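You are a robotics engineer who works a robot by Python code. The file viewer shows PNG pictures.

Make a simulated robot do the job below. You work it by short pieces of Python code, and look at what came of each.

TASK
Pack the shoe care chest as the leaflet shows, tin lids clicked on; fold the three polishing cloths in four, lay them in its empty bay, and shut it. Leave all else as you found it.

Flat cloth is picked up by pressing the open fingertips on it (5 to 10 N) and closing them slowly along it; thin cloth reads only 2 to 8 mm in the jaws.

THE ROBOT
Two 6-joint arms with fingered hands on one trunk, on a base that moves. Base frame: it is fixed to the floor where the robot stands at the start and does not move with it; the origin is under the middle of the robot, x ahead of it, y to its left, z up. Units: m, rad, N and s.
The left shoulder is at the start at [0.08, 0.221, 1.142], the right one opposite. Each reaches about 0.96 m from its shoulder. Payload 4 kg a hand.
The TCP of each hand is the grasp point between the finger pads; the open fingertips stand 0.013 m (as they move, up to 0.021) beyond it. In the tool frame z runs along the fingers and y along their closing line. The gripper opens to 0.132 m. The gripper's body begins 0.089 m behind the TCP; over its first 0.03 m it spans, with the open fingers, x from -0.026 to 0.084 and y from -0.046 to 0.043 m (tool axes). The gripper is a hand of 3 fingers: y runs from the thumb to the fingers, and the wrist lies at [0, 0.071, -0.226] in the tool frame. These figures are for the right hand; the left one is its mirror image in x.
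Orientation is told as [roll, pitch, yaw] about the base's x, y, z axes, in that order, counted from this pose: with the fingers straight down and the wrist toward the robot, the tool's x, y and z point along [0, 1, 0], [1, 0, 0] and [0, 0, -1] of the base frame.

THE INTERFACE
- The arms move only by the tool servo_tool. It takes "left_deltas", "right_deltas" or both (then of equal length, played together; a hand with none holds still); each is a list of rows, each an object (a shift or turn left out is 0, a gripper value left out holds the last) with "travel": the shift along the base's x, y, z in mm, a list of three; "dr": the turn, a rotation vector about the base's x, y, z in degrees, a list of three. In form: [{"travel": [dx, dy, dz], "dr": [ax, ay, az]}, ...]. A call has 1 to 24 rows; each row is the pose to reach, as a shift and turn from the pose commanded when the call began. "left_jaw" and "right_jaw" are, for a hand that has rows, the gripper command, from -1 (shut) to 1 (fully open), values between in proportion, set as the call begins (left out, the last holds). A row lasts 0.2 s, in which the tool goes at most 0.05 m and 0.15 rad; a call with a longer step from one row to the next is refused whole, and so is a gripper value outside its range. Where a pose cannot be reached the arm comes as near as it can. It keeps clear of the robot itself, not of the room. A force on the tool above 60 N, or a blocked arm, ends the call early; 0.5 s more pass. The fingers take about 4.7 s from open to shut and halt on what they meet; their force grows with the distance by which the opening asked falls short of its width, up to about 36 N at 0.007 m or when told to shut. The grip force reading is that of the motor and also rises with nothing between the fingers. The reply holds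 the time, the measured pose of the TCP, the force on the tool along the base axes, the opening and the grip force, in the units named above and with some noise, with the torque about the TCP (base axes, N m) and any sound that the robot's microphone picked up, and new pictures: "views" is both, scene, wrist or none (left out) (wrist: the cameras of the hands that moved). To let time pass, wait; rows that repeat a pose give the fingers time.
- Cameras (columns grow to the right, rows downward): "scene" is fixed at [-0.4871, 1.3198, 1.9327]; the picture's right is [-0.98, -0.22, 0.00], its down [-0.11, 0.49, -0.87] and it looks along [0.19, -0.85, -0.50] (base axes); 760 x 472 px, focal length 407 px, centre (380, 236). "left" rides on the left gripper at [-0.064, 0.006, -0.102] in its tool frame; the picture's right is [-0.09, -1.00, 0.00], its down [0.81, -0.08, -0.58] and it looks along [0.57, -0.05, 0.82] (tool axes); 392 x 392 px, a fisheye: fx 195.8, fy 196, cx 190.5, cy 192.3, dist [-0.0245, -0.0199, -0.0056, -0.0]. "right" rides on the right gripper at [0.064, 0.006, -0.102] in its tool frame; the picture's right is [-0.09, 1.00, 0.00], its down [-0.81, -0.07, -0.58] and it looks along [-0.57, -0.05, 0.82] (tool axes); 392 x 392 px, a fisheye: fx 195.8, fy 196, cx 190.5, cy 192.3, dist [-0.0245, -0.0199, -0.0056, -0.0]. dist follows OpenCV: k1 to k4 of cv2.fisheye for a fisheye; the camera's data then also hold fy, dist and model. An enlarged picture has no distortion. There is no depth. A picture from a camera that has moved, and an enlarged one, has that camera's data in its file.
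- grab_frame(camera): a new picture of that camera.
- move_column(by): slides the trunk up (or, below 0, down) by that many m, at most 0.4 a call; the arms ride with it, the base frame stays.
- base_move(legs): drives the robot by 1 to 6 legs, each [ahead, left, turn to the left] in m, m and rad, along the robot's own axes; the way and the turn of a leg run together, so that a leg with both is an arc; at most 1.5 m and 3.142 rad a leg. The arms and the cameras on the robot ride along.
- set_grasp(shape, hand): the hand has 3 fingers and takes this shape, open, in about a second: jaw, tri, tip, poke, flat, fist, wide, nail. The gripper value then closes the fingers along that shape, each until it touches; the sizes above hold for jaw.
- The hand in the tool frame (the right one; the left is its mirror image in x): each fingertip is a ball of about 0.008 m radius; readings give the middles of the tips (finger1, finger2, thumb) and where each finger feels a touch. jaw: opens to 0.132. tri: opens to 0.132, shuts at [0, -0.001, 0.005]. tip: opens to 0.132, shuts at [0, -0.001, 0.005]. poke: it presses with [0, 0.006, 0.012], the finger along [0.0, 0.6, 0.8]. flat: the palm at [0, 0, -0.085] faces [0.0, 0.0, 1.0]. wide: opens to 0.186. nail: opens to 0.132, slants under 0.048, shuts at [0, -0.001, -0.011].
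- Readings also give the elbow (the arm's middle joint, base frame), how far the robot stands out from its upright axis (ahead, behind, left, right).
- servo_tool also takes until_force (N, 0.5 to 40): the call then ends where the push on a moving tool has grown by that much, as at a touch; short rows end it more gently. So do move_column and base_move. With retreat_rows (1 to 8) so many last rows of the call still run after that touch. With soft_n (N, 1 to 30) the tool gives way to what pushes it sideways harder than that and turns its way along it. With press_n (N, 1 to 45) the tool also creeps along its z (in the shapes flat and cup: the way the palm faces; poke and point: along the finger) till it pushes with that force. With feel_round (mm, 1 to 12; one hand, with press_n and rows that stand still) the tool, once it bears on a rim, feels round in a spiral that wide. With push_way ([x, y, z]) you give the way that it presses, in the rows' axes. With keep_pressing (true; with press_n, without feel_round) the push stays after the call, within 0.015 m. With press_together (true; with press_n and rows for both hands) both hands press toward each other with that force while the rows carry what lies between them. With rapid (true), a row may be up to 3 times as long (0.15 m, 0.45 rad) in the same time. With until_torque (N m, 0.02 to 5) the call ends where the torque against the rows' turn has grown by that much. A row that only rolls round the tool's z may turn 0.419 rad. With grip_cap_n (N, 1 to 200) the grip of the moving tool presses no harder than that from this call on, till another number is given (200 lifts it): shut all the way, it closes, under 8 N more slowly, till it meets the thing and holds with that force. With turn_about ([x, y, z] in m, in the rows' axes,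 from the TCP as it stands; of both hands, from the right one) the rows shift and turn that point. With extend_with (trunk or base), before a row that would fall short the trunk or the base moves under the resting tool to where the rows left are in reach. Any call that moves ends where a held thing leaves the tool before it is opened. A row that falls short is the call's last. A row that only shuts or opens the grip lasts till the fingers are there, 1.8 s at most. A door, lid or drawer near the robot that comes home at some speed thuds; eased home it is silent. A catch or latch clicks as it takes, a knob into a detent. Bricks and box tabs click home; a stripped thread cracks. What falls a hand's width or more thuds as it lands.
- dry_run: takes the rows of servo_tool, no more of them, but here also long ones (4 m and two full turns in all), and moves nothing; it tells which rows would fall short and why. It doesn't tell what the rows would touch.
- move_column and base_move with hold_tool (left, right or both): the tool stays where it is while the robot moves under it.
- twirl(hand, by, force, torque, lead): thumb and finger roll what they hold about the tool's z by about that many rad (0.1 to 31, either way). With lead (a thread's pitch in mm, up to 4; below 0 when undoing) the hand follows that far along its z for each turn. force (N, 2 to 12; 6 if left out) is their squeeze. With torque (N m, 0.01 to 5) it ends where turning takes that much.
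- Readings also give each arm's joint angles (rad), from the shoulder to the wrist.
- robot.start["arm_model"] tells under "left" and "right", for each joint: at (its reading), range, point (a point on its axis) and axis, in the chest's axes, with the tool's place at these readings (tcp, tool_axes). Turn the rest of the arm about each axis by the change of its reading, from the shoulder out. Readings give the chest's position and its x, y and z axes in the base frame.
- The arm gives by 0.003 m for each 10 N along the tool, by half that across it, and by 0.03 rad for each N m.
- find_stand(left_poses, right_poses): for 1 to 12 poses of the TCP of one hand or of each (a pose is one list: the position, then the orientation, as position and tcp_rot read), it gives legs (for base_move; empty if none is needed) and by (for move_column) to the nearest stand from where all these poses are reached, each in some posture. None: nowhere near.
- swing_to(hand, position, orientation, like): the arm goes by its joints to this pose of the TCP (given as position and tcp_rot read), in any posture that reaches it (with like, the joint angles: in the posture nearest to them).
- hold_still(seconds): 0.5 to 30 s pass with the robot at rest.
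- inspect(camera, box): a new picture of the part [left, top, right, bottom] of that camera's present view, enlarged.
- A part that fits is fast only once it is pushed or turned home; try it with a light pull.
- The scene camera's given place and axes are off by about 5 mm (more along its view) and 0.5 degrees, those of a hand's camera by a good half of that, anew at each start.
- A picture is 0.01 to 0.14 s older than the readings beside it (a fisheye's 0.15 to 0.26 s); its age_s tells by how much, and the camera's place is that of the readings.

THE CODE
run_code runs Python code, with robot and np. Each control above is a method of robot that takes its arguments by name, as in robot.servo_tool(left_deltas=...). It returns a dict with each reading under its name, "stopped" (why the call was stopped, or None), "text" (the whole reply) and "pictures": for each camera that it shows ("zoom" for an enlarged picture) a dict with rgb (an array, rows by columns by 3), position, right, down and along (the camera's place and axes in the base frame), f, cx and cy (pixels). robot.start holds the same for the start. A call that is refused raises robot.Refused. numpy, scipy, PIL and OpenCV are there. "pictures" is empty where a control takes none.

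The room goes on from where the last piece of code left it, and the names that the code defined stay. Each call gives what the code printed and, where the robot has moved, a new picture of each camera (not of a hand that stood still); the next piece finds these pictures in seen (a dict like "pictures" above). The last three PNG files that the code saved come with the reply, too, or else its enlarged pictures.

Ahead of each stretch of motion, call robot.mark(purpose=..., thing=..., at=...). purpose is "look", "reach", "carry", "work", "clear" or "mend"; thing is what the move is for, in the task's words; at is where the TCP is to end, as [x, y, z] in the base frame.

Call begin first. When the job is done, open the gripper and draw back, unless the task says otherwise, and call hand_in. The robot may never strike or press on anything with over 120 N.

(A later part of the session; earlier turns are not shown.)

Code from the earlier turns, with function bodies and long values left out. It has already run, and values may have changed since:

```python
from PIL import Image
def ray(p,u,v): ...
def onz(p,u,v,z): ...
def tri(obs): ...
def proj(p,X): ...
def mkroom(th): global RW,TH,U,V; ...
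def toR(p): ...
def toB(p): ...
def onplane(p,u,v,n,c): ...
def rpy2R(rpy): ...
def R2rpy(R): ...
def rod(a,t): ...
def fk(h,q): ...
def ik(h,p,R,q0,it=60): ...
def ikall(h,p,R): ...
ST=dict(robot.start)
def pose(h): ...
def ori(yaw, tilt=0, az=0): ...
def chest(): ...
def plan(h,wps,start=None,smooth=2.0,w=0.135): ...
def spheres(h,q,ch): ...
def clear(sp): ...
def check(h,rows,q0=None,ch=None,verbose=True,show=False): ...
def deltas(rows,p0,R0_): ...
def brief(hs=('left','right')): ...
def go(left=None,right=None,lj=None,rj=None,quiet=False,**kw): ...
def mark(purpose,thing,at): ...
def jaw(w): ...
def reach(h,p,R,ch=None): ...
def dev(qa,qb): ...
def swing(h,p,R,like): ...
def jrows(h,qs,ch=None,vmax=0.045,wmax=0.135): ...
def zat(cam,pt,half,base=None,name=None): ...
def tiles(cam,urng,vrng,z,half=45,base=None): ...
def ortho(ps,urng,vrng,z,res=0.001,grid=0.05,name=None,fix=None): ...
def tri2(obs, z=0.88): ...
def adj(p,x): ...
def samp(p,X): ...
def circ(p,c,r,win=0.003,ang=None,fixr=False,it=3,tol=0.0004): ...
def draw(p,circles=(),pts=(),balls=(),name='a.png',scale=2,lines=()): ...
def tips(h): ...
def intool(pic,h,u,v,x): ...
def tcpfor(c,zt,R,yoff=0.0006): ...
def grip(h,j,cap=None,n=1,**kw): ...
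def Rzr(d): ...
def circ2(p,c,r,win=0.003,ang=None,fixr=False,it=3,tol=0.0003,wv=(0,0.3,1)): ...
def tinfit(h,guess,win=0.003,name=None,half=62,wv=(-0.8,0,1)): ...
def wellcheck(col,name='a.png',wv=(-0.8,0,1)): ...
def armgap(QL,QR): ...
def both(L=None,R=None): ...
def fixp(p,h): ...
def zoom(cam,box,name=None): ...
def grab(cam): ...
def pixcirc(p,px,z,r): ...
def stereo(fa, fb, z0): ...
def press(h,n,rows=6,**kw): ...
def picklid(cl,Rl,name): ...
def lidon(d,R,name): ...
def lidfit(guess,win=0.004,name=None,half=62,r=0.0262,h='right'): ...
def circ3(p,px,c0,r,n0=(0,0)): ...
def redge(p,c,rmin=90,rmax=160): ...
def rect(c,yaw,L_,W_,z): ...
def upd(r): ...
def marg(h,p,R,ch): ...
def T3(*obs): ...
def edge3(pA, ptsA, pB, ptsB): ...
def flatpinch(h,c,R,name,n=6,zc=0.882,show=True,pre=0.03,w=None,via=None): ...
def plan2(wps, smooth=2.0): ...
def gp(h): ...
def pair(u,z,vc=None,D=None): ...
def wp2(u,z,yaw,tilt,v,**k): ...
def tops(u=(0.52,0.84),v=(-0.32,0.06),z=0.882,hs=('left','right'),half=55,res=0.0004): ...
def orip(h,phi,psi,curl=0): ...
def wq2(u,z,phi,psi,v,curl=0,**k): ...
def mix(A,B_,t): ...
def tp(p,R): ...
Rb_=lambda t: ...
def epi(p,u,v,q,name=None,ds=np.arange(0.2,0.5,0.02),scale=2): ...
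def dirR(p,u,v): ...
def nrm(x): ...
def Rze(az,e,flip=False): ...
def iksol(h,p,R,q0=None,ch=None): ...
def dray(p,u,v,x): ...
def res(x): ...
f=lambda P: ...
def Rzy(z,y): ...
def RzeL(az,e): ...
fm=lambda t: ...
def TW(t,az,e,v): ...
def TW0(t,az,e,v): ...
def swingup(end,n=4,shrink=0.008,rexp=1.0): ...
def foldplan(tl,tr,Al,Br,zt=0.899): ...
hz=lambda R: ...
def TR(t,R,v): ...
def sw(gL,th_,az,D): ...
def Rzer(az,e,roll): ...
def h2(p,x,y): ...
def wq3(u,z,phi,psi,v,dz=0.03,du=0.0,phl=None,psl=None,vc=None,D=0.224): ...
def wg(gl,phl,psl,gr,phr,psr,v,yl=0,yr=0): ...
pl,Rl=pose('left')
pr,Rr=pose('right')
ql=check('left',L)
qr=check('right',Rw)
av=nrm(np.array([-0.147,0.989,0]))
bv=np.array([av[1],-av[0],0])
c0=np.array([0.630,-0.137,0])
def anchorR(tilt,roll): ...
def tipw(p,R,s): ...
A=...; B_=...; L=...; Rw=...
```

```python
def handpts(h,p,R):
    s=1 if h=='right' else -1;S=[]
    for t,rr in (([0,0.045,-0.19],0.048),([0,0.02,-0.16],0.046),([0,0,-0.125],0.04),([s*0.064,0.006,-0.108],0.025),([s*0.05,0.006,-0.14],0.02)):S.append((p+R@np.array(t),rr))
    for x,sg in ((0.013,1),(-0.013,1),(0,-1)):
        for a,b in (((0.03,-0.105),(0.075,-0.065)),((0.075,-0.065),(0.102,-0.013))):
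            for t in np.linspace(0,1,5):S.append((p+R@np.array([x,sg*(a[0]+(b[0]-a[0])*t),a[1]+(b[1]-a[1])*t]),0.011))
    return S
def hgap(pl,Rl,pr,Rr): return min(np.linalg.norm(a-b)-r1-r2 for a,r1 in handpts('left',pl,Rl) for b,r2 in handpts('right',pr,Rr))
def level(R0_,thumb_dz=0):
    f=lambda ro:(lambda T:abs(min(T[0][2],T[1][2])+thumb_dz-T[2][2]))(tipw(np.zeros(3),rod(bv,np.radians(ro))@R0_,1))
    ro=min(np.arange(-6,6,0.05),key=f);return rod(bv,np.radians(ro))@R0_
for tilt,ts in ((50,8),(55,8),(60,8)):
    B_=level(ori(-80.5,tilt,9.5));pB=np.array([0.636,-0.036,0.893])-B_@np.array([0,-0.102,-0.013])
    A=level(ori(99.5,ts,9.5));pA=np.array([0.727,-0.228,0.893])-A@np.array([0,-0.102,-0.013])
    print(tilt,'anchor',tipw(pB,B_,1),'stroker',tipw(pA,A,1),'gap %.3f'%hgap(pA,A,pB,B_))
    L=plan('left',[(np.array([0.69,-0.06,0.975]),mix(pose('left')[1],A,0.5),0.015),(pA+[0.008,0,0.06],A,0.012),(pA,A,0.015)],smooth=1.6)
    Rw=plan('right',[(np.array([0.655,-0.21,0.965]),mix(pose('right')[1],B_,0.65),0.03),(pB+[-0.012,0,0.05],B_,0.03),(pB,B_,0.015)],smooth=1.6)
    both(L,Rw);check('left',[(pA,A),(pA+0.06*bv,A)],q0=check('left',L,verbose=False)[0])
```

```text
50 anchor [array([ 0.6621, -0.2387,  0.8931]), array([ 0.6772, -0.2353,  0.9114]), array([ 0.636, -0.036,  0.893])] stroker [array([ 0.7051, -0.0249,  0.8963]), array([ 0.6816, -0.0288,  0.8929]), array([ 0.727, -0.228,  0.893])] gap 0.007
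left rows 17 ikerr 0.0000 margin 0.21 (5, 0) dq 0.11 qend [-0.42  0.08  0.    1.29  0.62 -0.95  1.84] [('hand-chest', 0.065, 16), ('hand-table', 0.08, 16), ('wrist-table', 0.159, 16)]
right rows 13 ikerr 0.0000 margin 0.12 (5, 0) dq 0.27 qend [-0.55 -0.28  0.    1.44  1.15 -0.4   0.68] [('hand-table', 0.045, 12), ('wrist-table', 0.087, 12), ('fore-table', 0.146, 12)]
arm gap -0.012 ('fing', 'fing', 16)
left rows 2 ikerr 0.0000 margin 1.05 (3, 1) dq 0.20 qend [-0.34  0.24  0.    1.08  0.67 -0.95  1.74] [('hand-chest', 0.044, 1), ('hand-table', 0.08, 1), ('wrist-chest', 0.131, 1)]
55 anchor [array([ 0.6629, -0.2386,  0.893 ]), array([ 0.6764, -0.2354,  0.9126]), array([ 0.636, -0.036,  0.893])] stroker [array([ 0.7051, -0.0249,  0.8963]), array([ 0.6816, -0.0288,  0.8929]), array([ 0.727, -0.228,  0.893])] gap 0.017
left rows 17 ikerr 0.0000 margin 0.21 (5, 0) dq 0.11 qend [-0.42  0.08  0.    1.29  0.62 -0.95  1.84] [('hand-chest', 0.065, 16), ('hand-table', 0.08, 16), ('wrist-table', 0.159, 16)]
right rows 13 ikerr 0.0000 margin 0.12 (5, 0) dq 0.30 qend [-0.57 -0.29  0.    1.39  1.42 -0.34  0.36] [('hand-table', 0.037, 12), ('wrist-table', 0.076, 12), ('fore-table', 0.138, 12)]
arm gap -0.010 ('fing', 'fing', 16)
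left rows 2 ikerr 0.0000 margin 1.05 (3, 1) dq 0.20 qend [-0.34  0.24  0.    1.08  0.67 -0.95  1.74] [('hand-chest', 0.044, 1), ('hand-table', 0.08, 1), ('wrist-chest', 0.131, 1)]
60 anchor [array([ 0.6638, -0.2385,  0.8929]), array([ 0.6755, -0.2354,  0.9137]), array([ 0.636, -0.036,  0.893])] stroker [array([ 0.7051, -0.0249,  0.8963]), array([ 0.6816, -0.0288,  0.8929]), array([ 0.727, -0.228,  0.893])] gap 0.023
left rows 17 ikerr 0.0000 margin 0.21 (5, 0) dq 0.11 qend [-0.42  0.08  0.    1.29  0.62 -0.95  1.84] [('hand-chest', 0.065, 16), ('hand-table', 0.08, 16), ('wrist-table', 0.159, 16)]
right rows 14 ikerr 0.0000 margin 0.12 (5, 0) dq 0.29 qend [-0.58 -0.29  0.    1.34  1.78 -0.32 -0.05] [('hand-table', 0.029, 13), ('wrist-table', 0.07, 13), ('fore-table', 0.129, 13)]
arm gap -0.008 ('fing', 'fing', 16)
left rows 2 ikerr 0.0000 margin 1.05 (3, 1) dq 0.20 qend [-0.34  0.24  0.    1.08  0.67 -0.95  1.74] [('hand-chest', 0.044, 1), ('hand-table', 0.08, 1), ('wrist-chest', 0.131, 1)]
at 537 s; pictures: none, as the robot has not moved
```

```python
Ban=level(ori(-80.5,56,9.5));pB=np.array([0.635,-0.036,0.893])-Ban@np.array([0,-0.102,-0.013])
Ast=level(ori(99,5,9));pA=np.array([0.730,-0.228,0.893])-Ast@np.array([0,-0.102,-0.013])
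print(tipw(pB,Ban,1),tipw(pA,Ast,1),hgap(pA,Ast,pB,Ban))
L=plan('left',[(np.array([0.70,-0.03,0.97]),mix(pose('left')[1],Ast,0.55),0.012),(pA+[0.012,0,0.06],Ast,0.016)],smooth=1.6)
Rw=plan('right',[(np.array([0.655,-0.225,0.96]),mix(pose('right')[1],Ban,0.7),0.03),(pB+[-0.012,0,0.045],Ban,0.025)],smooth=1.6)
ql=check('left',L);qr=check('right',Rw);assert ql[1]<1e-3 and qr[1]<1e-3
N=max(len(L),len(Rw));L2=L+L[-1:]*(N-len(L));R2=Rw+Rw[-1:]*(N-len(Rw))
def bodygap(pl,Rl,pr,Rr):
    f=lambda h,p,R:handpts(h,p,R)[:5]+[(p+R@np.array([x,y,z]),0.012) for x,y,z in ((0.012,0.03,0.005),(-0.012,0.03,0.005),(0,-0.03,0.005),(0.012,0.055,-0.04),(-0.012,0.055,-0.04),(0,-0.055,-0.04),(0.012,0.04,-0.08),(-0.012,0.04,-0.08),(0,-0.04,-0.08))]
    return min(np.linalg.norm(a-b)-r1-r2 for a,r1 in f('left',pl,Rl) for b,r2 in f('right',pr,Rr))
gs=[round(float(bodygap(*a,*b)),3) for a,b in zip(L2,R2)];print(gs);both(L,Rw)
assert min(gs)>0.025
mark('mend','smooth the ruck of the yellow cloth',Rw[-1][0])
r=go(L,Rw)
assert not r['stopped']
r=upd(robot.set_grasp(shape='wide',hand='right'));r=upd(robot.set_grasp(shape='wide',hand='left'))
print(ST['left_fingertips'],ST['right_fingertips']);print(tips('left'),tips('right'));brief(['left','right'])
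pc=zat('scene',np.array([0.67,-0.12,0.95]),34,name='c.png')
```

```text
[array([ 0.6621, -0.2385,  0.893 ]), array([ 0.6752, -0.2354,  0.9129]), array([ 0.635, -0.036,  0.893])] [array([ 0.7099, -0.0246,  0.8951]), array([ 0.6863, -0.0284,  0.893 ]), array([ 0.73 , -0.228,  0.893])] 0.028846918821288214
left rows 13 ikerr 0.0000 margin 0.20 (5, 0) dq 0.10 qend [-0.38  0.11  0.    1.43  0.6  -1.15  1.94] [('hand-chest', 0.106, 12), ('hand-table', 0.14, 12), ('wrist-chest', 0.198, 12)]
right rows 11 ikerr 0.0000 margin 0.12 (5, 0) dq 0.21 qend [-0.6  -0.38  0.    1.6   1.12 -0.34  0.68] [('hand-table', 0.081, 10), ('wrist-table', 0.12, 10), ('hand-chest', 0.147, 0)]
[0.099, 0.097, 0.094, 0.088, 0.09, 0.091, 0.078, 0.058, 0.046, 0.043, 0.04, 0.038, 0.038]
left rows 13 ikerr 0.0000 margin 0.20 (5, 0) dq 0.10 qend [-0.38  0.11  0.    1.43  0.6  -1.15  1.94] [('hand-chest', 0.106, 12), ('hand-table', 0.14, 12), ('wrist-chest', 0.198, 12)]
right rows 11 ikerr 0.0000 margin 0.12 (5, 0) dq 0.21 qend [-0.6  -0.38  0.    1.6   1.12 -0.34  0.68] [('hand-table', 0.081, 10), ('wrist-table', 0.12, 10), ('hand-chest', 0.147, 0)]
arm gap 0.023 ('fing', 'fing', 10)
["left joints allow a turn about the tool's z of: [1.745, -0.698]", "right joints allow a turn about the tool's z of: [0.0, -5.411]"]
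left p [ 0.7281 -0.1272  0.941 ] z [ 0.083  0.02  -0.996] yaw 99.0 F [ 0.4  0.9 -0.3] w 0.0442 g 0.1 q [-0.38  0.11  0.    1.44  0.59 -1.16  1.95]
right p [ 0.6504 -0.1358  0.9358] z [ 0.822  0.107 -0.56 ] yaw -80.7 F [-4.3 -0.7 -0.6] w 0.031 g 0.0 q [-0.61 -0.38  0.    1.6   1.11 -0.33  0.7 ]
[[-0.012, 0.0995, -0.0106], [0.0118, 0.1005, -0.0109], [0.0001, -0.1027, -0.0133]] [[0.012, 0.1024, -0.0127], [-0.0118, 0.1025, -0.0121], [-0.0004, -0.1021, -0.0138]]
[array([ 0.7232, -0.0273,  0.9527]), array([ 0.6996, -0.03  ,  0.951 ]), array([ 0.7428, -0.2289,  0.9529])] [array([ 0.6633, -0.2366,  0.9579]), array([ 0.6508, -0.2397,  0.9378]), array([ 0.6225, -0.0368,  0.9382])]
left p [ 0.7278 -0.1272  0.9404] z [ 0.083  0.02  -0.996] yaw 99.0 F [ 0.5  0.8 -0.7] w 0.1842 g 0.0 q [-0.38  0.1   0.    1.44  0.59 -1.15  1.95]
right p [ 0.6506 -0.1358  0.9358] z [ 0.822  0.107 -0.56 ] yaw -80.7 F [-4.3 -0.8 -0.7] w 0.1851 g 0.1 q [-0.61 -0.38  0.    1.6   1.11 -0.33  0.7 ]
at 542 s; pictures: scene, right, left, c.png
```

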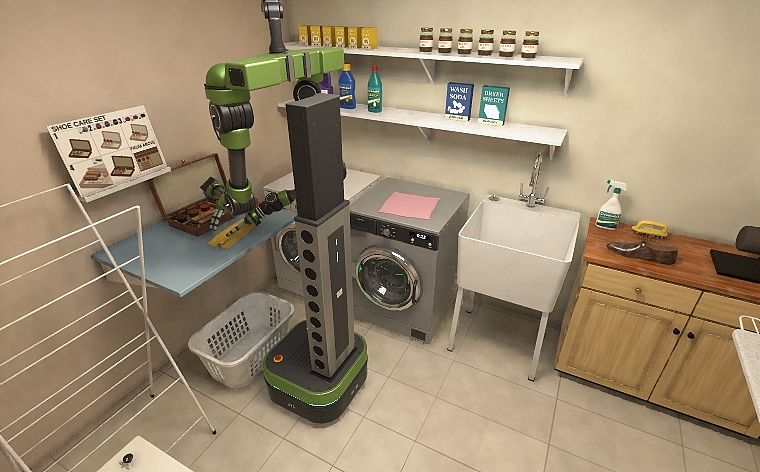

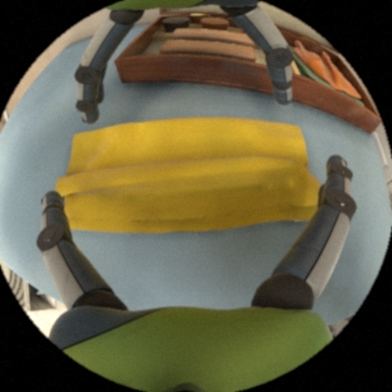

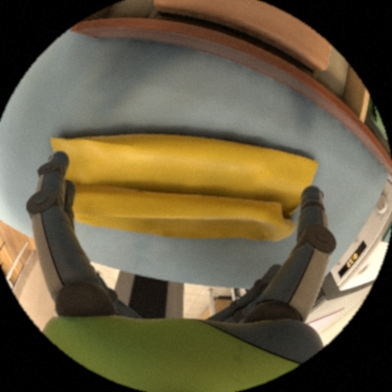

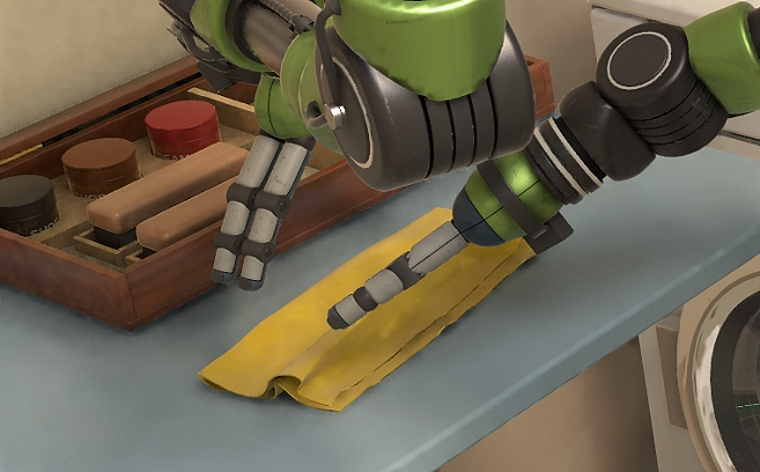

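```python
Ast=rod(bv,np.radians(0))@ori(99,1,9)
TL=np.array(ST['left_fingertips']);TR=np.array(ST['right_fingertips'])
def lev(R0_,T):
    f=lambda ro:(lambda X:abs(min(X[0][2],X[1][2])-X[2][2]))([rod(bv,np.radians(ro))@R0_@t for t in T])
    return rod(bv,np.radians(min(np.arange(-4,4,0.05),key=f)))@R0_
Ast=lev(Ast,TL);Ban=lev(Ban,TR)
pA=np.array([0.731,-0.228,0.8945])-Ast@TL[2];pB=np.array([0.635,-0.036,0.8935])-Ban@TR[2]
print([pA+Ast@t for t in TL],[pB+Ban@t for t in TR])
L=plan('left',[(pA+[0.004,0,0.02],Ast,0.012),(pA,Ast,0.008)],smooth=1.3);Rw=plan('right',[(pB+[-0.003,0,0.012],Ban,0.012),(pB,Ban,0.006)],smooth=1.3)
ql=check('left',L);qr=check('right',Rw);assert ql[1]<1e-3 and qr[1]<1e-3
F0l=np.array(ST['left_ft_force']);F0r=np.array(ST['right_ft_force'])
r=go(L,Rw,until_force=7)
print(tips('left'),tips('right'))
pb=zoom('right',[20,60,370,300],'b.png');pc=zat('scene',np.array([0.67,-0.12,0.93]),26,name='c.png')
```

```text
[array([ 0.7114, -0.0264,  0.8947]), array([ 0.6877, -0.0291,  0.8946]), array([ 0.731 , -0.228 ,  0.8945])] [array([ 0.6764, -0.2357,  0.9135]), array([ 0.6639, -0.2389,  0.8935]), array([ 0.635 , -0.036 ,  0.8935])]
left rows 8 ikerr 0.0000 margin 0.86 (5, 0) dq 0.04 qend [-0.38  0.16  0.    1.2   0.66 -1.06  1.86] [('hand-chest', 0.051, 7), ('hand-table', 0.083, 7), ('wrist-chest', 0.148, 7)]
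right rows 7 ikerr 0.0000 margin 0.78 (1, 0) dq 0.09 qend [-0.57 -0.29  0.    1.38  1.47 -0.33  0.3 ] [('hand-table', 0.036, 6), ('wrist-table', 0.075, 6), ('fore-table', 0.137, 6)]
["left joints allow a turn about the tool's z of: [5.236, -0.698]", "right joints allow a turn about the tool's z of: [0.0, -5.411]"]
left p [ 0.7151 -0.1261  0.8828] z [ 0.018  0.02  -1.   ] yaw 98.9 F [ 0.8  0.5 -0.4] w 0.185 g 0.1 q [-0.38  0.14  0.    1.23  0.65 -1.06  1.86]
right p [ 0.6633 -0.1351  0.8908] z [ 0.822  0.107 -0.56 ] yaw -80.7 F [-3.9 -1.2 -0.7] w 0.1851 g 0.0 q [-0.58 -0.29  0.    1.39  1.48 -0.32  0.3 ]
[array([ 0.7114, -0.0246,  0.8971]), array([ 0.6867, -0.029 ,  0.8961]), array([ 0.7311, -0.2271,  0.8963])] [array([ 0.6761, -0.2358,  0.9129]), array([ 0.6632, -0.2388,  0.8932]), array([ 0.6352, -0.036 ,  0.8932])]
at 545 s; pictures: scene, right, left, b.png, c.png
```

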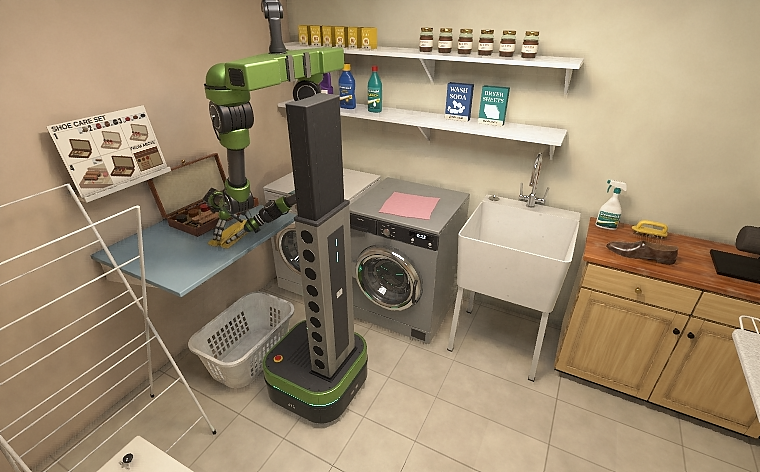

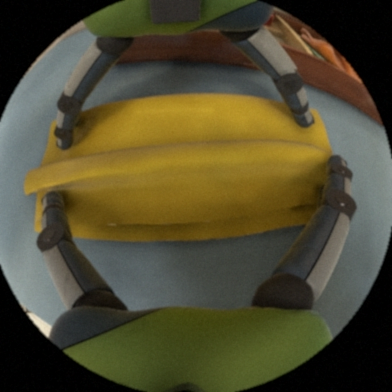

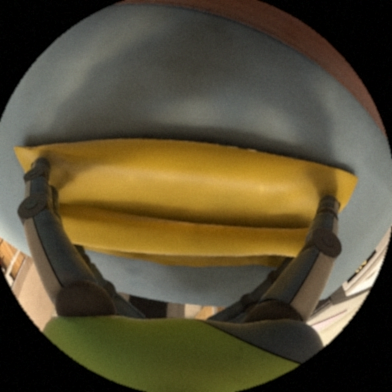

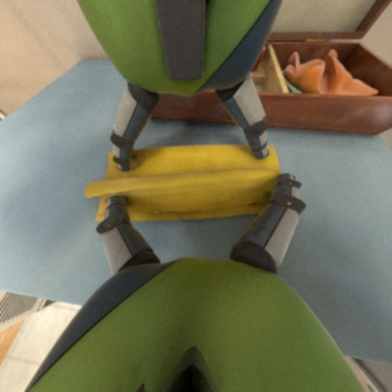

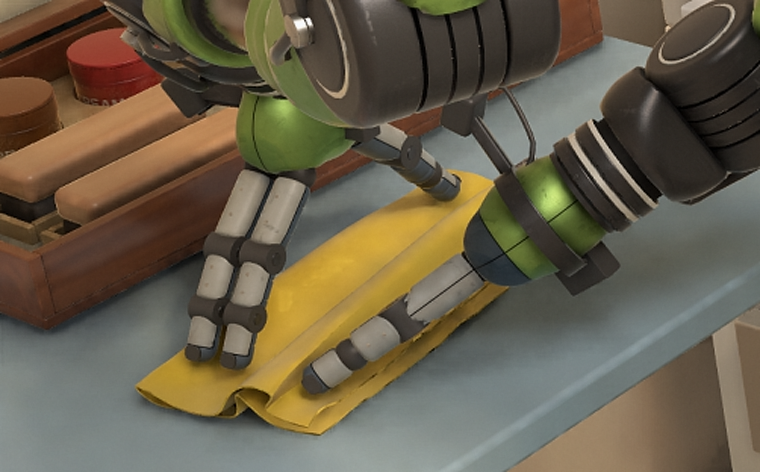

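```python
r=press('right',7,rows=6,push_way=[0,0,-1],keep_pressing=True)
pl,Rl=pose('left')
mark('mend','smooth the ruck of the yellow cloth',pl+0.03*bv)
rows=[(pl,Rl)]*4+[(pl+bv*0.03*i/7,Rl) for i in range(1,8)]
q=check('left',rows);assert q[1]<1e-3
r=go(rows,None,press_n=3.5,push_way=[0,0,-1])
print(tips('left'),tips('right'));brief(['right'])
pb=grab('right');Image.fromarray(pb['rgb']).resize((784,784),Image.BICUBIC).save('b.png');pc=zat('scene',np.array([0.67,-0.12,0.93]),26,name='c.png')
```

```text
None [] t 546.2 [-3.75, -0.48, 4.99]
right p [ 0.6643 -0.1339  0.8864] z [ 0.821  0.11  -0.56 ] yaw -80.7 F [-3.7 -1.5  8.4] w 0.1854 g 0.2 q [-0.58 -0.28  0.    1.36  1.53 -0.32  0.25]
left rows 11 ikerr 0.0000 margin 0.95 (5, 5) dq 0.02 qend [-0.34  0.24  0.    1.1   0.67 -1.06  1.81] [('hand-chest', 0.04, 10), ('hand-table', 0.083, 10), ('wrist-chest', 0.134, 10)]
["left joints allow a turn about the tool's z of: [1.396, -0.873]"]
left p [ 0.7443 -0.122   0.8768] z [ 0.02   0.008 -1.   ] yaw 98.5 F [-2.3  0.8  4.3] w 0.1838 g 0.0 q [-0.34  0.23  0.    1.09  0.7  -1.05  1.78]
[array([ 0.7412, -0.0203,  0.8899]), array([ 0.7165, -0.0245,  0.8889]), array([ 0.759 , -0.2229,  0.8901])] [array([ 0.6769, -0.2349,  0.9084]), array([ 0.6641, -0.2379,  0.8888]), array([ 0.6347, -0.0344,  0.8904])]
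right p [ 0.664  -0.1342  0.8866] z [ 0.822  0.11  -0.559] yaw -80.5 F [-2.1 -1.   5.5] w 0.1858 g 0.1 q [-0.58 -0.28  0.    1.36  1.52 -0.32  0.25]
at 549 s; pictures: scene, right, left, b.png, c.png
```

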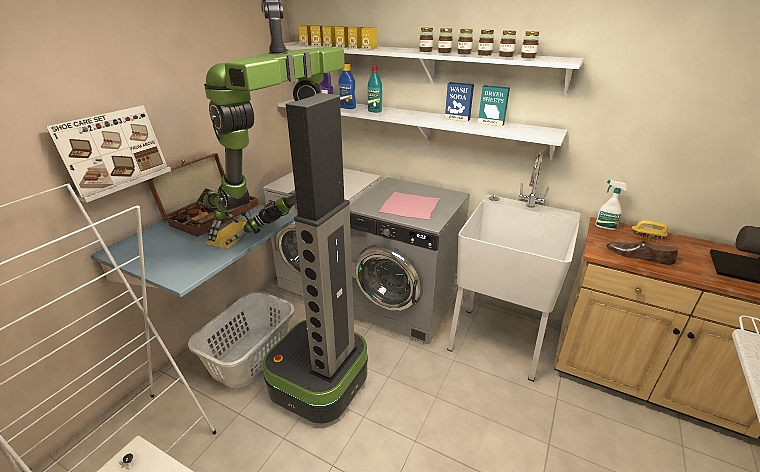

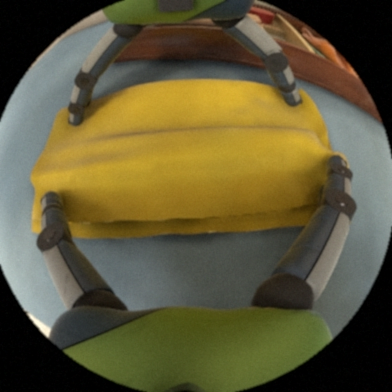

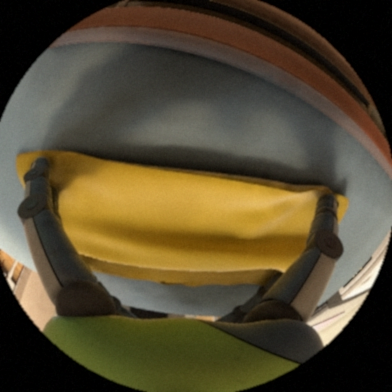

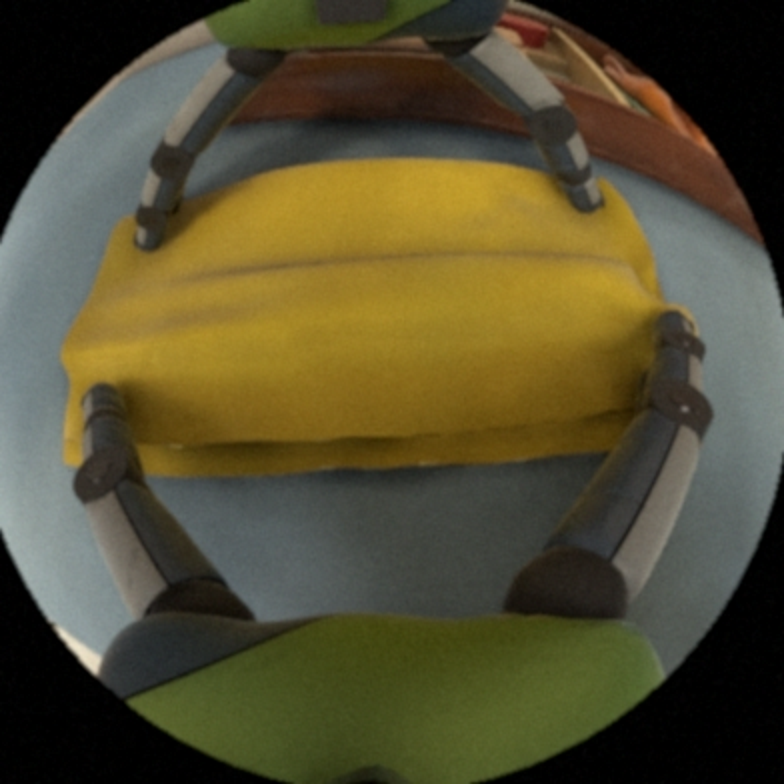

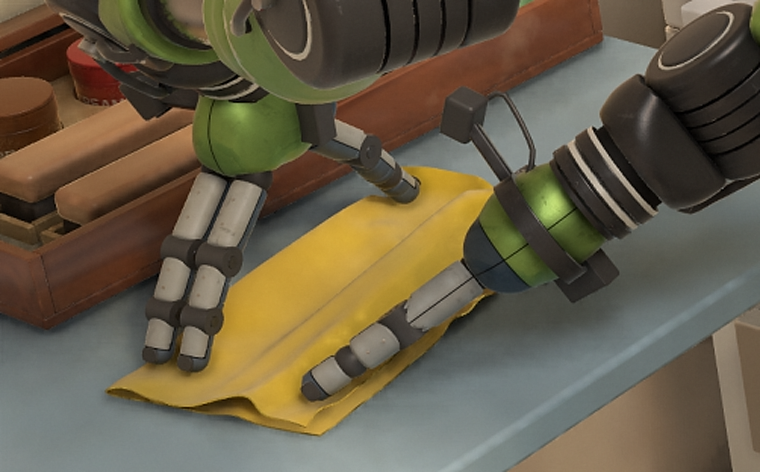

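```python
pl,Rl=pose('left')
rows=[(pl+bv*0.013*i/4,Rl) for i in range(1,5)]
q=check('left',rows);assert q[1]<1e-3
r=go(rows,None,press_n=3.5,push_way=[0,0,-1])
print(tips('left'),tips('right'));brief(['right'])
pb=grab('right');Image.fromarray(pb['rgb']).resize((784,784),Image.BICUBIC).save('b.png');pc=zat('scene',np.array([0.67,-0.12,0.93]),26,name='c.png')
```

```text
left rows 4 ikerr 0.0000 margin 0.96 (5, 0) dq 0.03 qend [-0.33  0.28  0.    1.01  0.71 -1.04  1.75] [('hand-chest', 0.033, 1), ('hand-table', 0.077, 3), ('wrist-chest', 0.123, 3)]
["left joints allow a turn about the tool's z of: [1.222, -0.873]"]
left p [ 0.757  -0.1208  0.8767] z [ 0.02   0.008 -1.   ] yaw 98.5 F [-3.4 -0.6  5.3] w 0.1838 g 0.0 q [-0.33  0.27  0.    1.03  0.7  -1.04  1.76]
[array([ 0.754 , -0.0191,  0.8898]), array([ 0.7292, -0.0233,  0.8888]), array([ 0.7717, -0.2217,  0.89  ])] [array([ 0.6775, -0.2349,  0.9082]), array([ 0.6647, -0.2379,  0.8886]), array([ 0.6356, -0.0342,  0.8897])]
right p [ 0.6646 -0.1341  0.8864] z [ 0.822  0.11  -0.559] yaw -80.5 F [-2.1 -1.2  6.4] w 0.1859 g 0.0 q [-0.57 -0.28  0.    1.36  1.52 -0.32  0.24]
at 551 s; pictures: scene, left, b.png, c.png
```

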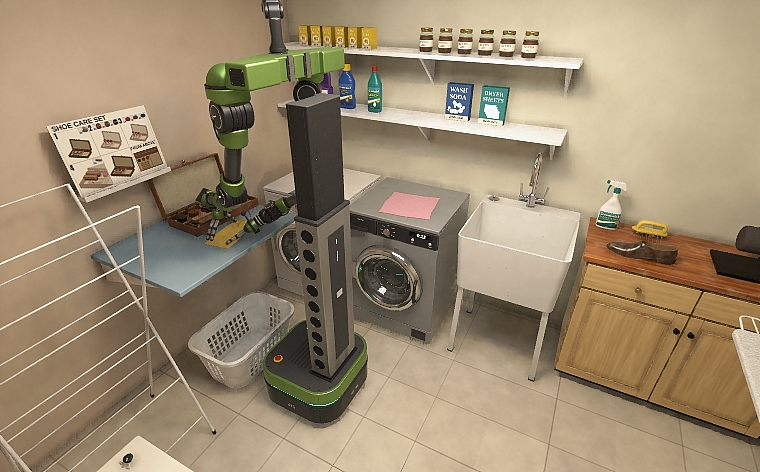

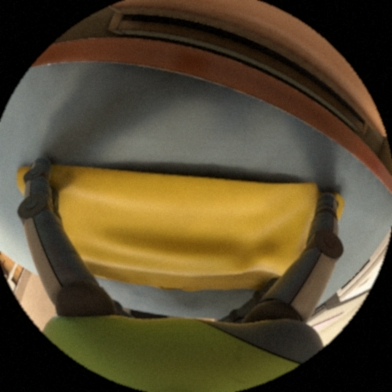

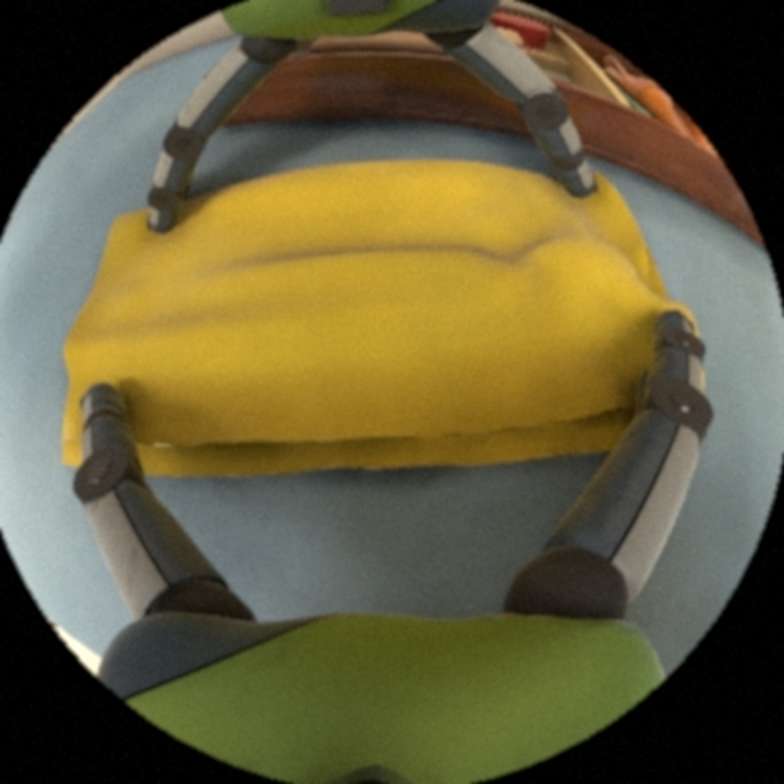

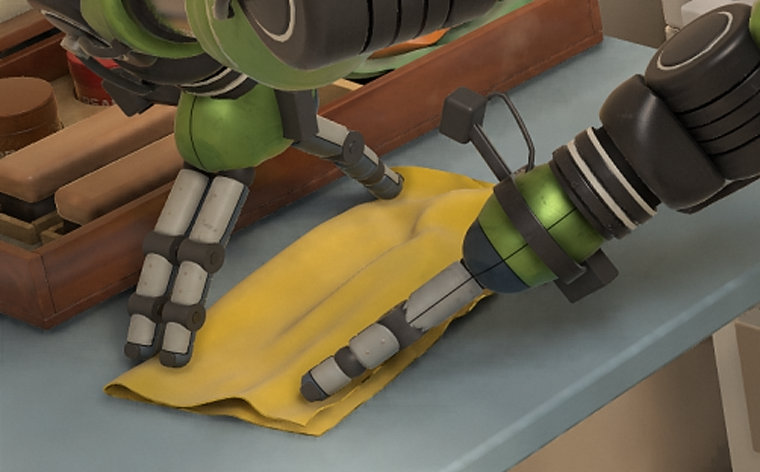

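```python
pl,Rl=pose('left');pr,Rr=pose('right')
L=plan('left',[(pl+[0,0,0.02],Rl,0.01),(pl+[-0.005,0.03,0.09],Rl,0.035),(np.array([0.72,0.13,1.03]),ori(85,10,0),0.04)],smooth=1.6)
Rw=plan('right',[(pr+[0,0,0.004],Rr,0.004,2),(pr+[0,0,0.04],Rr,0.012),(pr+[0.005,0,0.055],mix(Rr,ori(-81,4,9),0.2),0.01)],smooth=1.5)
ql=check('left',L);qr=check('right',Rw);assert ql[1]<1e-3 and qr[1]<1e-3
N=max(len(L),len(Rw));L2=L+L[-1:]*(N-len(L));R2=Rw+Rw[-1:]*(N-len(Rw))
gs=[round(float(hgap(*a,*b)),3) for a,b in zip(L2,R2)];print(gs);assert min(gs)>0.025
mark('clear','yellow cloth',L[-1][0])
r=go(L,Rw)
assert not r['stopped']
r=upd(robot.set_grasp(shape='jaw',hand='right'))
B_=ori(-82,4,8)
rows=plan('right',[(np.array([0.693,-0.128,0.955]),B_,0.02,11)],smooth=1.6)
qr=check('right',rows);assert qr[1]<1e-3;print(both(None,rows))
mark('reach','middle of the yellow cloth',rows[-1][0])
r=go(None,rows,rj=jaw(0.04))
o=tops(u=(0.58,0.82),v=(-0.30,0.05),z=0.885,res=0.00035)
pc=zat('scene',np.array([0.69,-0.12,0.89]),20,name='c.png')
```

```text
left rows 12 ikerr 0.0000 margin 0.16 (5, 11) dq 0.14 qend [ 0.27  0.04  0.    1.77  0.72 -1.85  1.35] [('hand-chest', 0.036, 0), ('hand-table', 0.08, 0), ('wrist-chest', 0.126, 0)]
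right rows 9 ikerr 0.0000 margin 0.82 (1, 6) dq 0.24 qend [-0.51 -0.31  0.    1.66  0.8  -0.59  1.1 ] [('hand-table', 0.032, 0), ('wrist-table', 0.071, 0), ('fore-table', 0.133, 0)]
[0.071, 0.071, 0.073, 0.075, 0.082, 0.094, 0.095, 0.088, 0.092, 0.092, 0.103, 0.109]
["left joints allow a turn about the tool's z of: [0.175, -1.571]", "right joints allow a turn about the tool's z of: [0.524, -5.411]"]
left p [0.7213 0.1316 1.0283] z [ 0.175  0.006 -0.985] yaw 85.7 F [ 0.   0.7 -0.5] w 0.1846 g 0.1 q [ 0.27  0.03  0.    1.78  0.72 -1.84  1.35]
right p [ 0.6682 -0.1344  0.9389] z [ 0.709  0.092 -0.699] yaw -80.4 F [-3.6 -1.  -1.5] w 0.1859 g 0.1 q [-0.52 -0.32  0.    1.66  0.8  -0.58  1.1 ]
right rows 13 ikerr 0.0000 margin 0.62 (5, 12) dq 0.08 qend [-0.37  0.07  0.    1.52  0.68 -1.39  1.72] [('hand-table', 0.104, 0), ('hand-chest', 0.13, 12), ('wrist-table', 0.154, 0)]
right rows 13 ikerr 0.0000 margin 0.62 (5, 12) dq 0.08 qend [-0.37  0.07  0.    1.52  0.68 -1.39  1.72] [('hand-table', 0.104, 0), ('hand-chest', 0.13, 12), ('wrist-table', 0.154, 0)]
arm gap 0.172 ('fing', 'hand', 12)
0.1719863264947908
["right joints allow a turn about the tool's z of: [1.047, -1.047]"]
right p [ 0.6931 -0.128   0.9551] z [ 0.07   0.005 -0.998] yaw -82.1 F [-1.2 -0.  -1.2] w 0.0387 g 0.1 q [-0.37  0.06  0.    1.54  0.67 -1.39  1.72]
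at 558 s; pictures: scene, right, left, a.png, b.png, c.png
```

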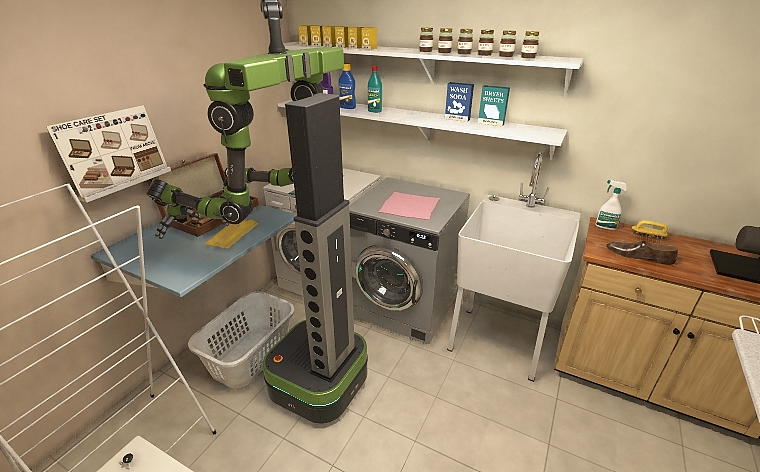

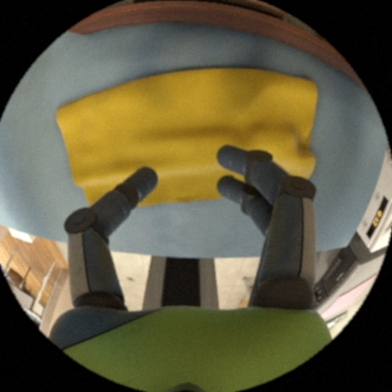

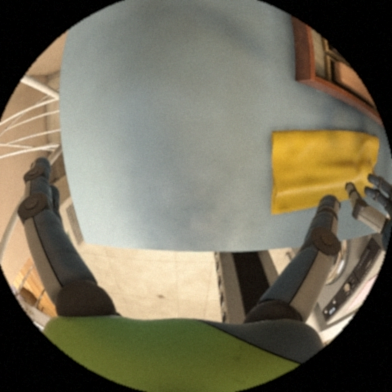

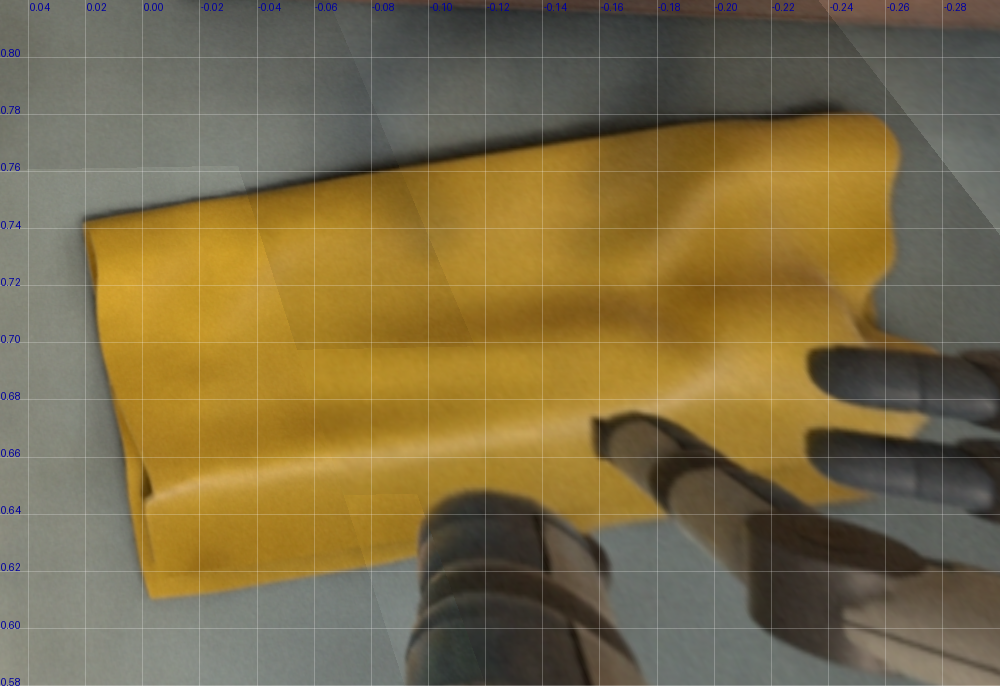

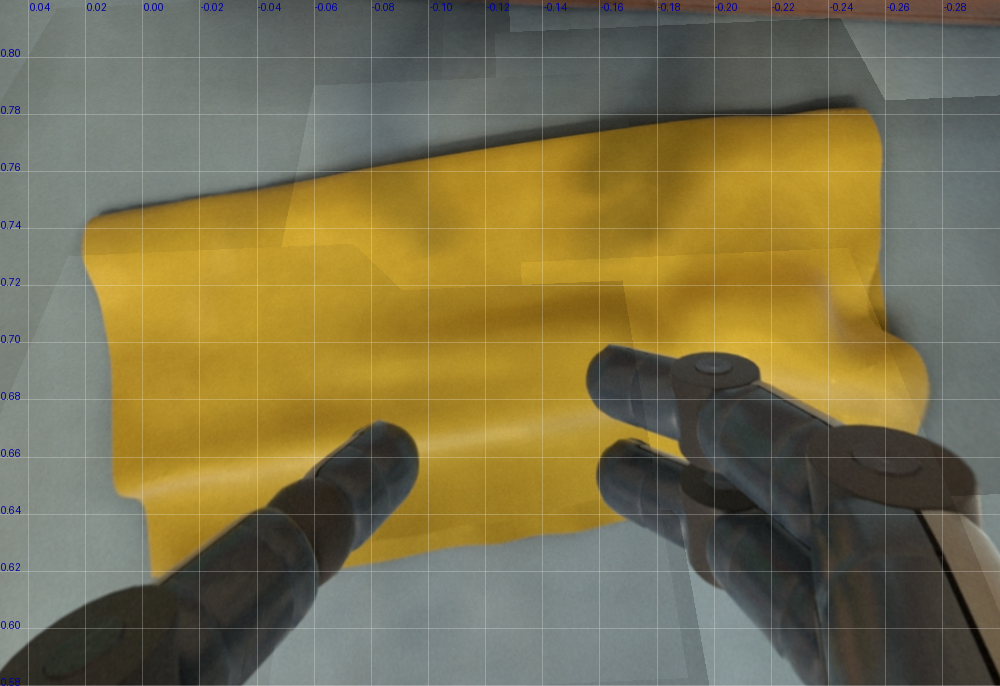

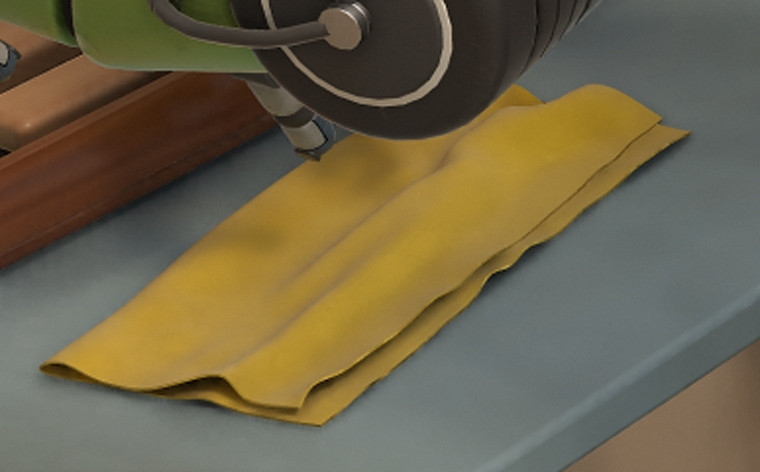

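```python
flatpinch('right',[0.696,-0.1255],ori(-82,3,8),'yellow cloth',n=7,zc=0.884,pre=0.025,w=0.043)
pc=zat('scene',np.array([0.69,-0.12,0.89]),20,name='c.png')
```

```text
right rows 4 ikerr 0.0000 margin 0.64 (5, 0) dq 0.09 qend [-0.37  0.11  0.    1.33  0.7  -1.28  1.63] [('hand-chest', 0.083, 3), ('hand-table', 0.105, 3), ('wrist-chest', 0.169, 3)]
["right joints allow a turn about the tool's z of: [1.047, -4.887]"]
None [] t 560.3 [-1.18, 0.05, 1.84]
right p [ 0.6962 -0.1255  0.8954] z [ 0.047  0.005 -0.999] yaw -81.7 F [-2.5 -0.9  8.3] w 0.0434 g 0.0 q [-0.37  0.12  0.    1.29  0.7  -1.27  1.61]
None 564.8 [[0.0124, 0.0065, 0.0042], [-0.0118, 0.0081, 0.0038], [0.0004, -0.0079, 0.0027]]
right p [ 0.6972 -0.1244  0.8948] z [ 0.051  0.011 -0.999] yaw -81.8 F [-0.9 -0.   8.3] w 0.0034 g 29.1 q [-0.37  0.12  0.    1.29  0.71 -1.26  1.6 ]
at 565 s; pictures: scene, right, a.png, b.png, c.png
```

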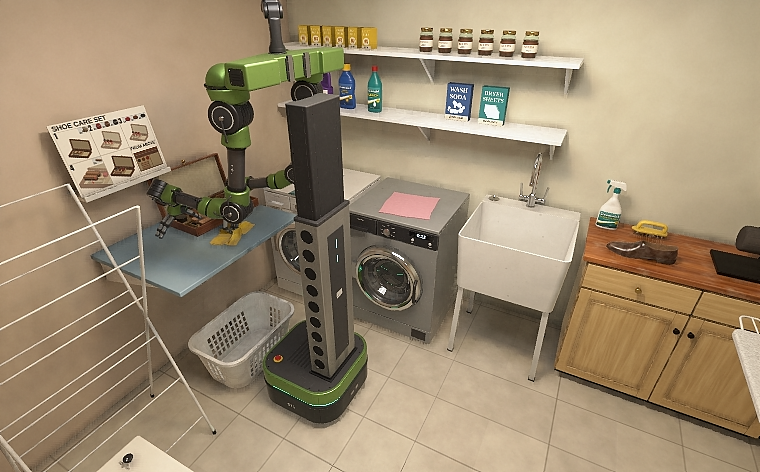

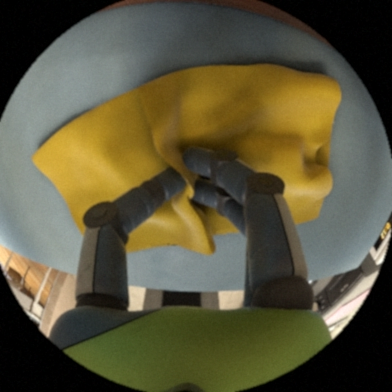

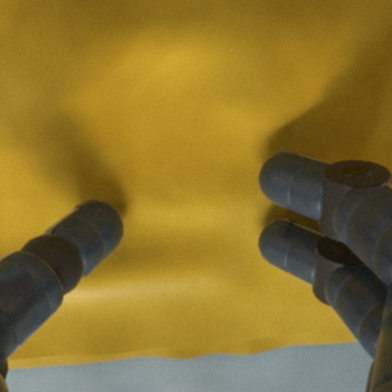

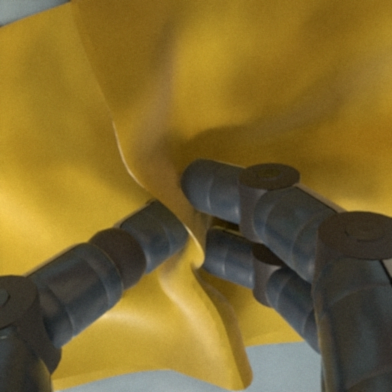

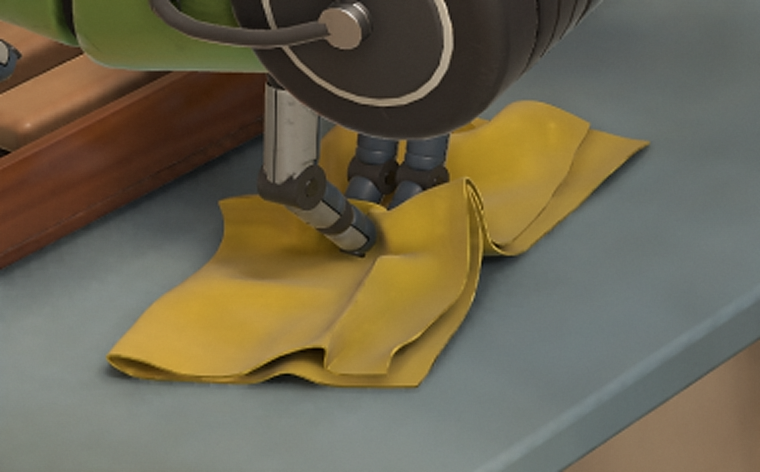

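```python
pr,Rr=pose('right')
rows=plan('right',[(pr+[0,0,0.03],Rr,0.012),(np.array([0.705,-0.135,1.055]),ori(-86,8,8),0.024)],smooth=1.6)
q=check('right',rows);assert q[1]<1e-3
mark('work','fold the yellow cloth in four',rows[-1][0])
r=go(None,rows)
```

```text
right rows 10 ikerr 0.0000 margin 0.47 (5, 9) dq 0.09 qend [-0.35  0.06  0.    1.82  0.64 -1.53  1.89] [('hand-chest', 0.077, 0), ('hand-table', 0.099, 0), ('wrist-chest', 0.162, 0)]
["right joints allow a turn about the tool's z of: [1.047, -0.698]"]
right p [ 0.7037 -0.1358  1.0511] z [ 0.133  0.02  -0.991] yaw -86.2 F [-1.3 -0.3 -1.8] w 0.003 g 30.3 q [-0.35  0.04  0.    1.83  0.64 -1.53  1.89]
at 568 s; pictures: scene, right
```

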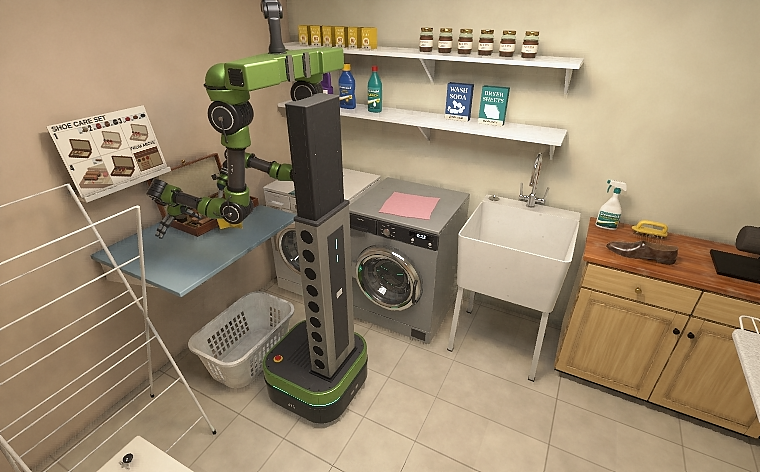

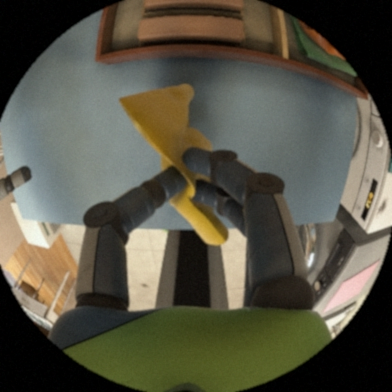

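```python
pc=zat('scene',np.array([0.71,-0.135,0.98]),24,name='c.png')
pa=zat('left',np.array([0.705,-0.135,0.98]),45,name='a.png')
pb=grab('right');Image.fromarray(pb['rgb']).resize((784,784),Image.BICUBIC).save('b.png')
```

```text
at 569 s; pictures: c.png, a.png, b.png
```

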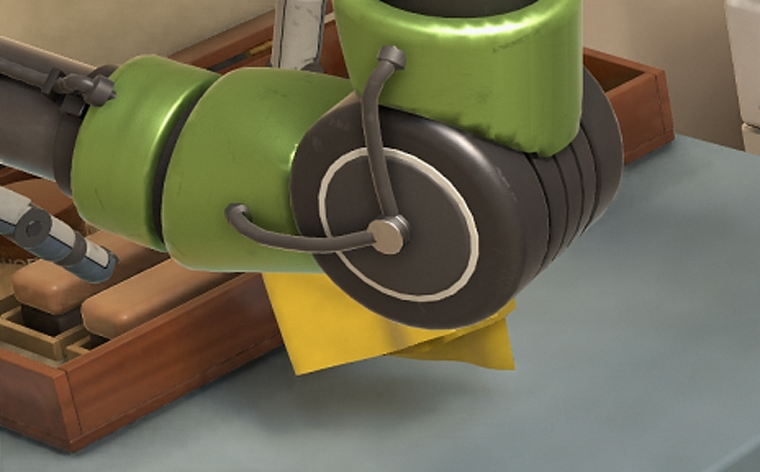

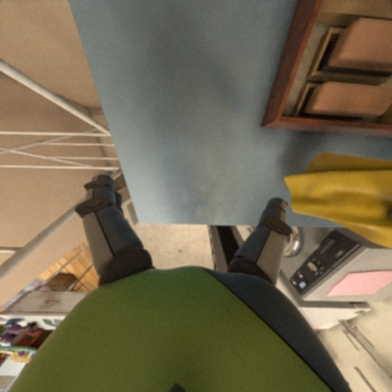

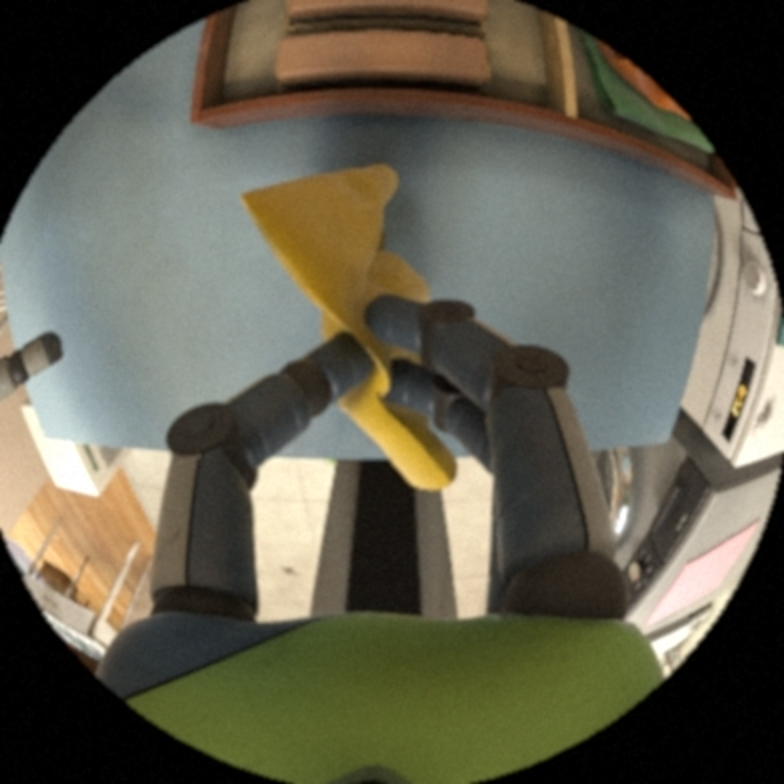

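```python
pa=zoom('left',[300,130,392,250],'a.png');pb=zoom('right',[105,70,265,260],'b.png')
for n in ('a.png','b.png'):
    I=Image.open(n);I.resize((784,784),Image.BICUBIC).save(n)
pf=grab('left');Image.fromarray(pf['rgb']).resize((784,784),Image.BICUBIC).save('c.png')
```

```text
at 569 s; pictures: a.png, b.png, c.png
```

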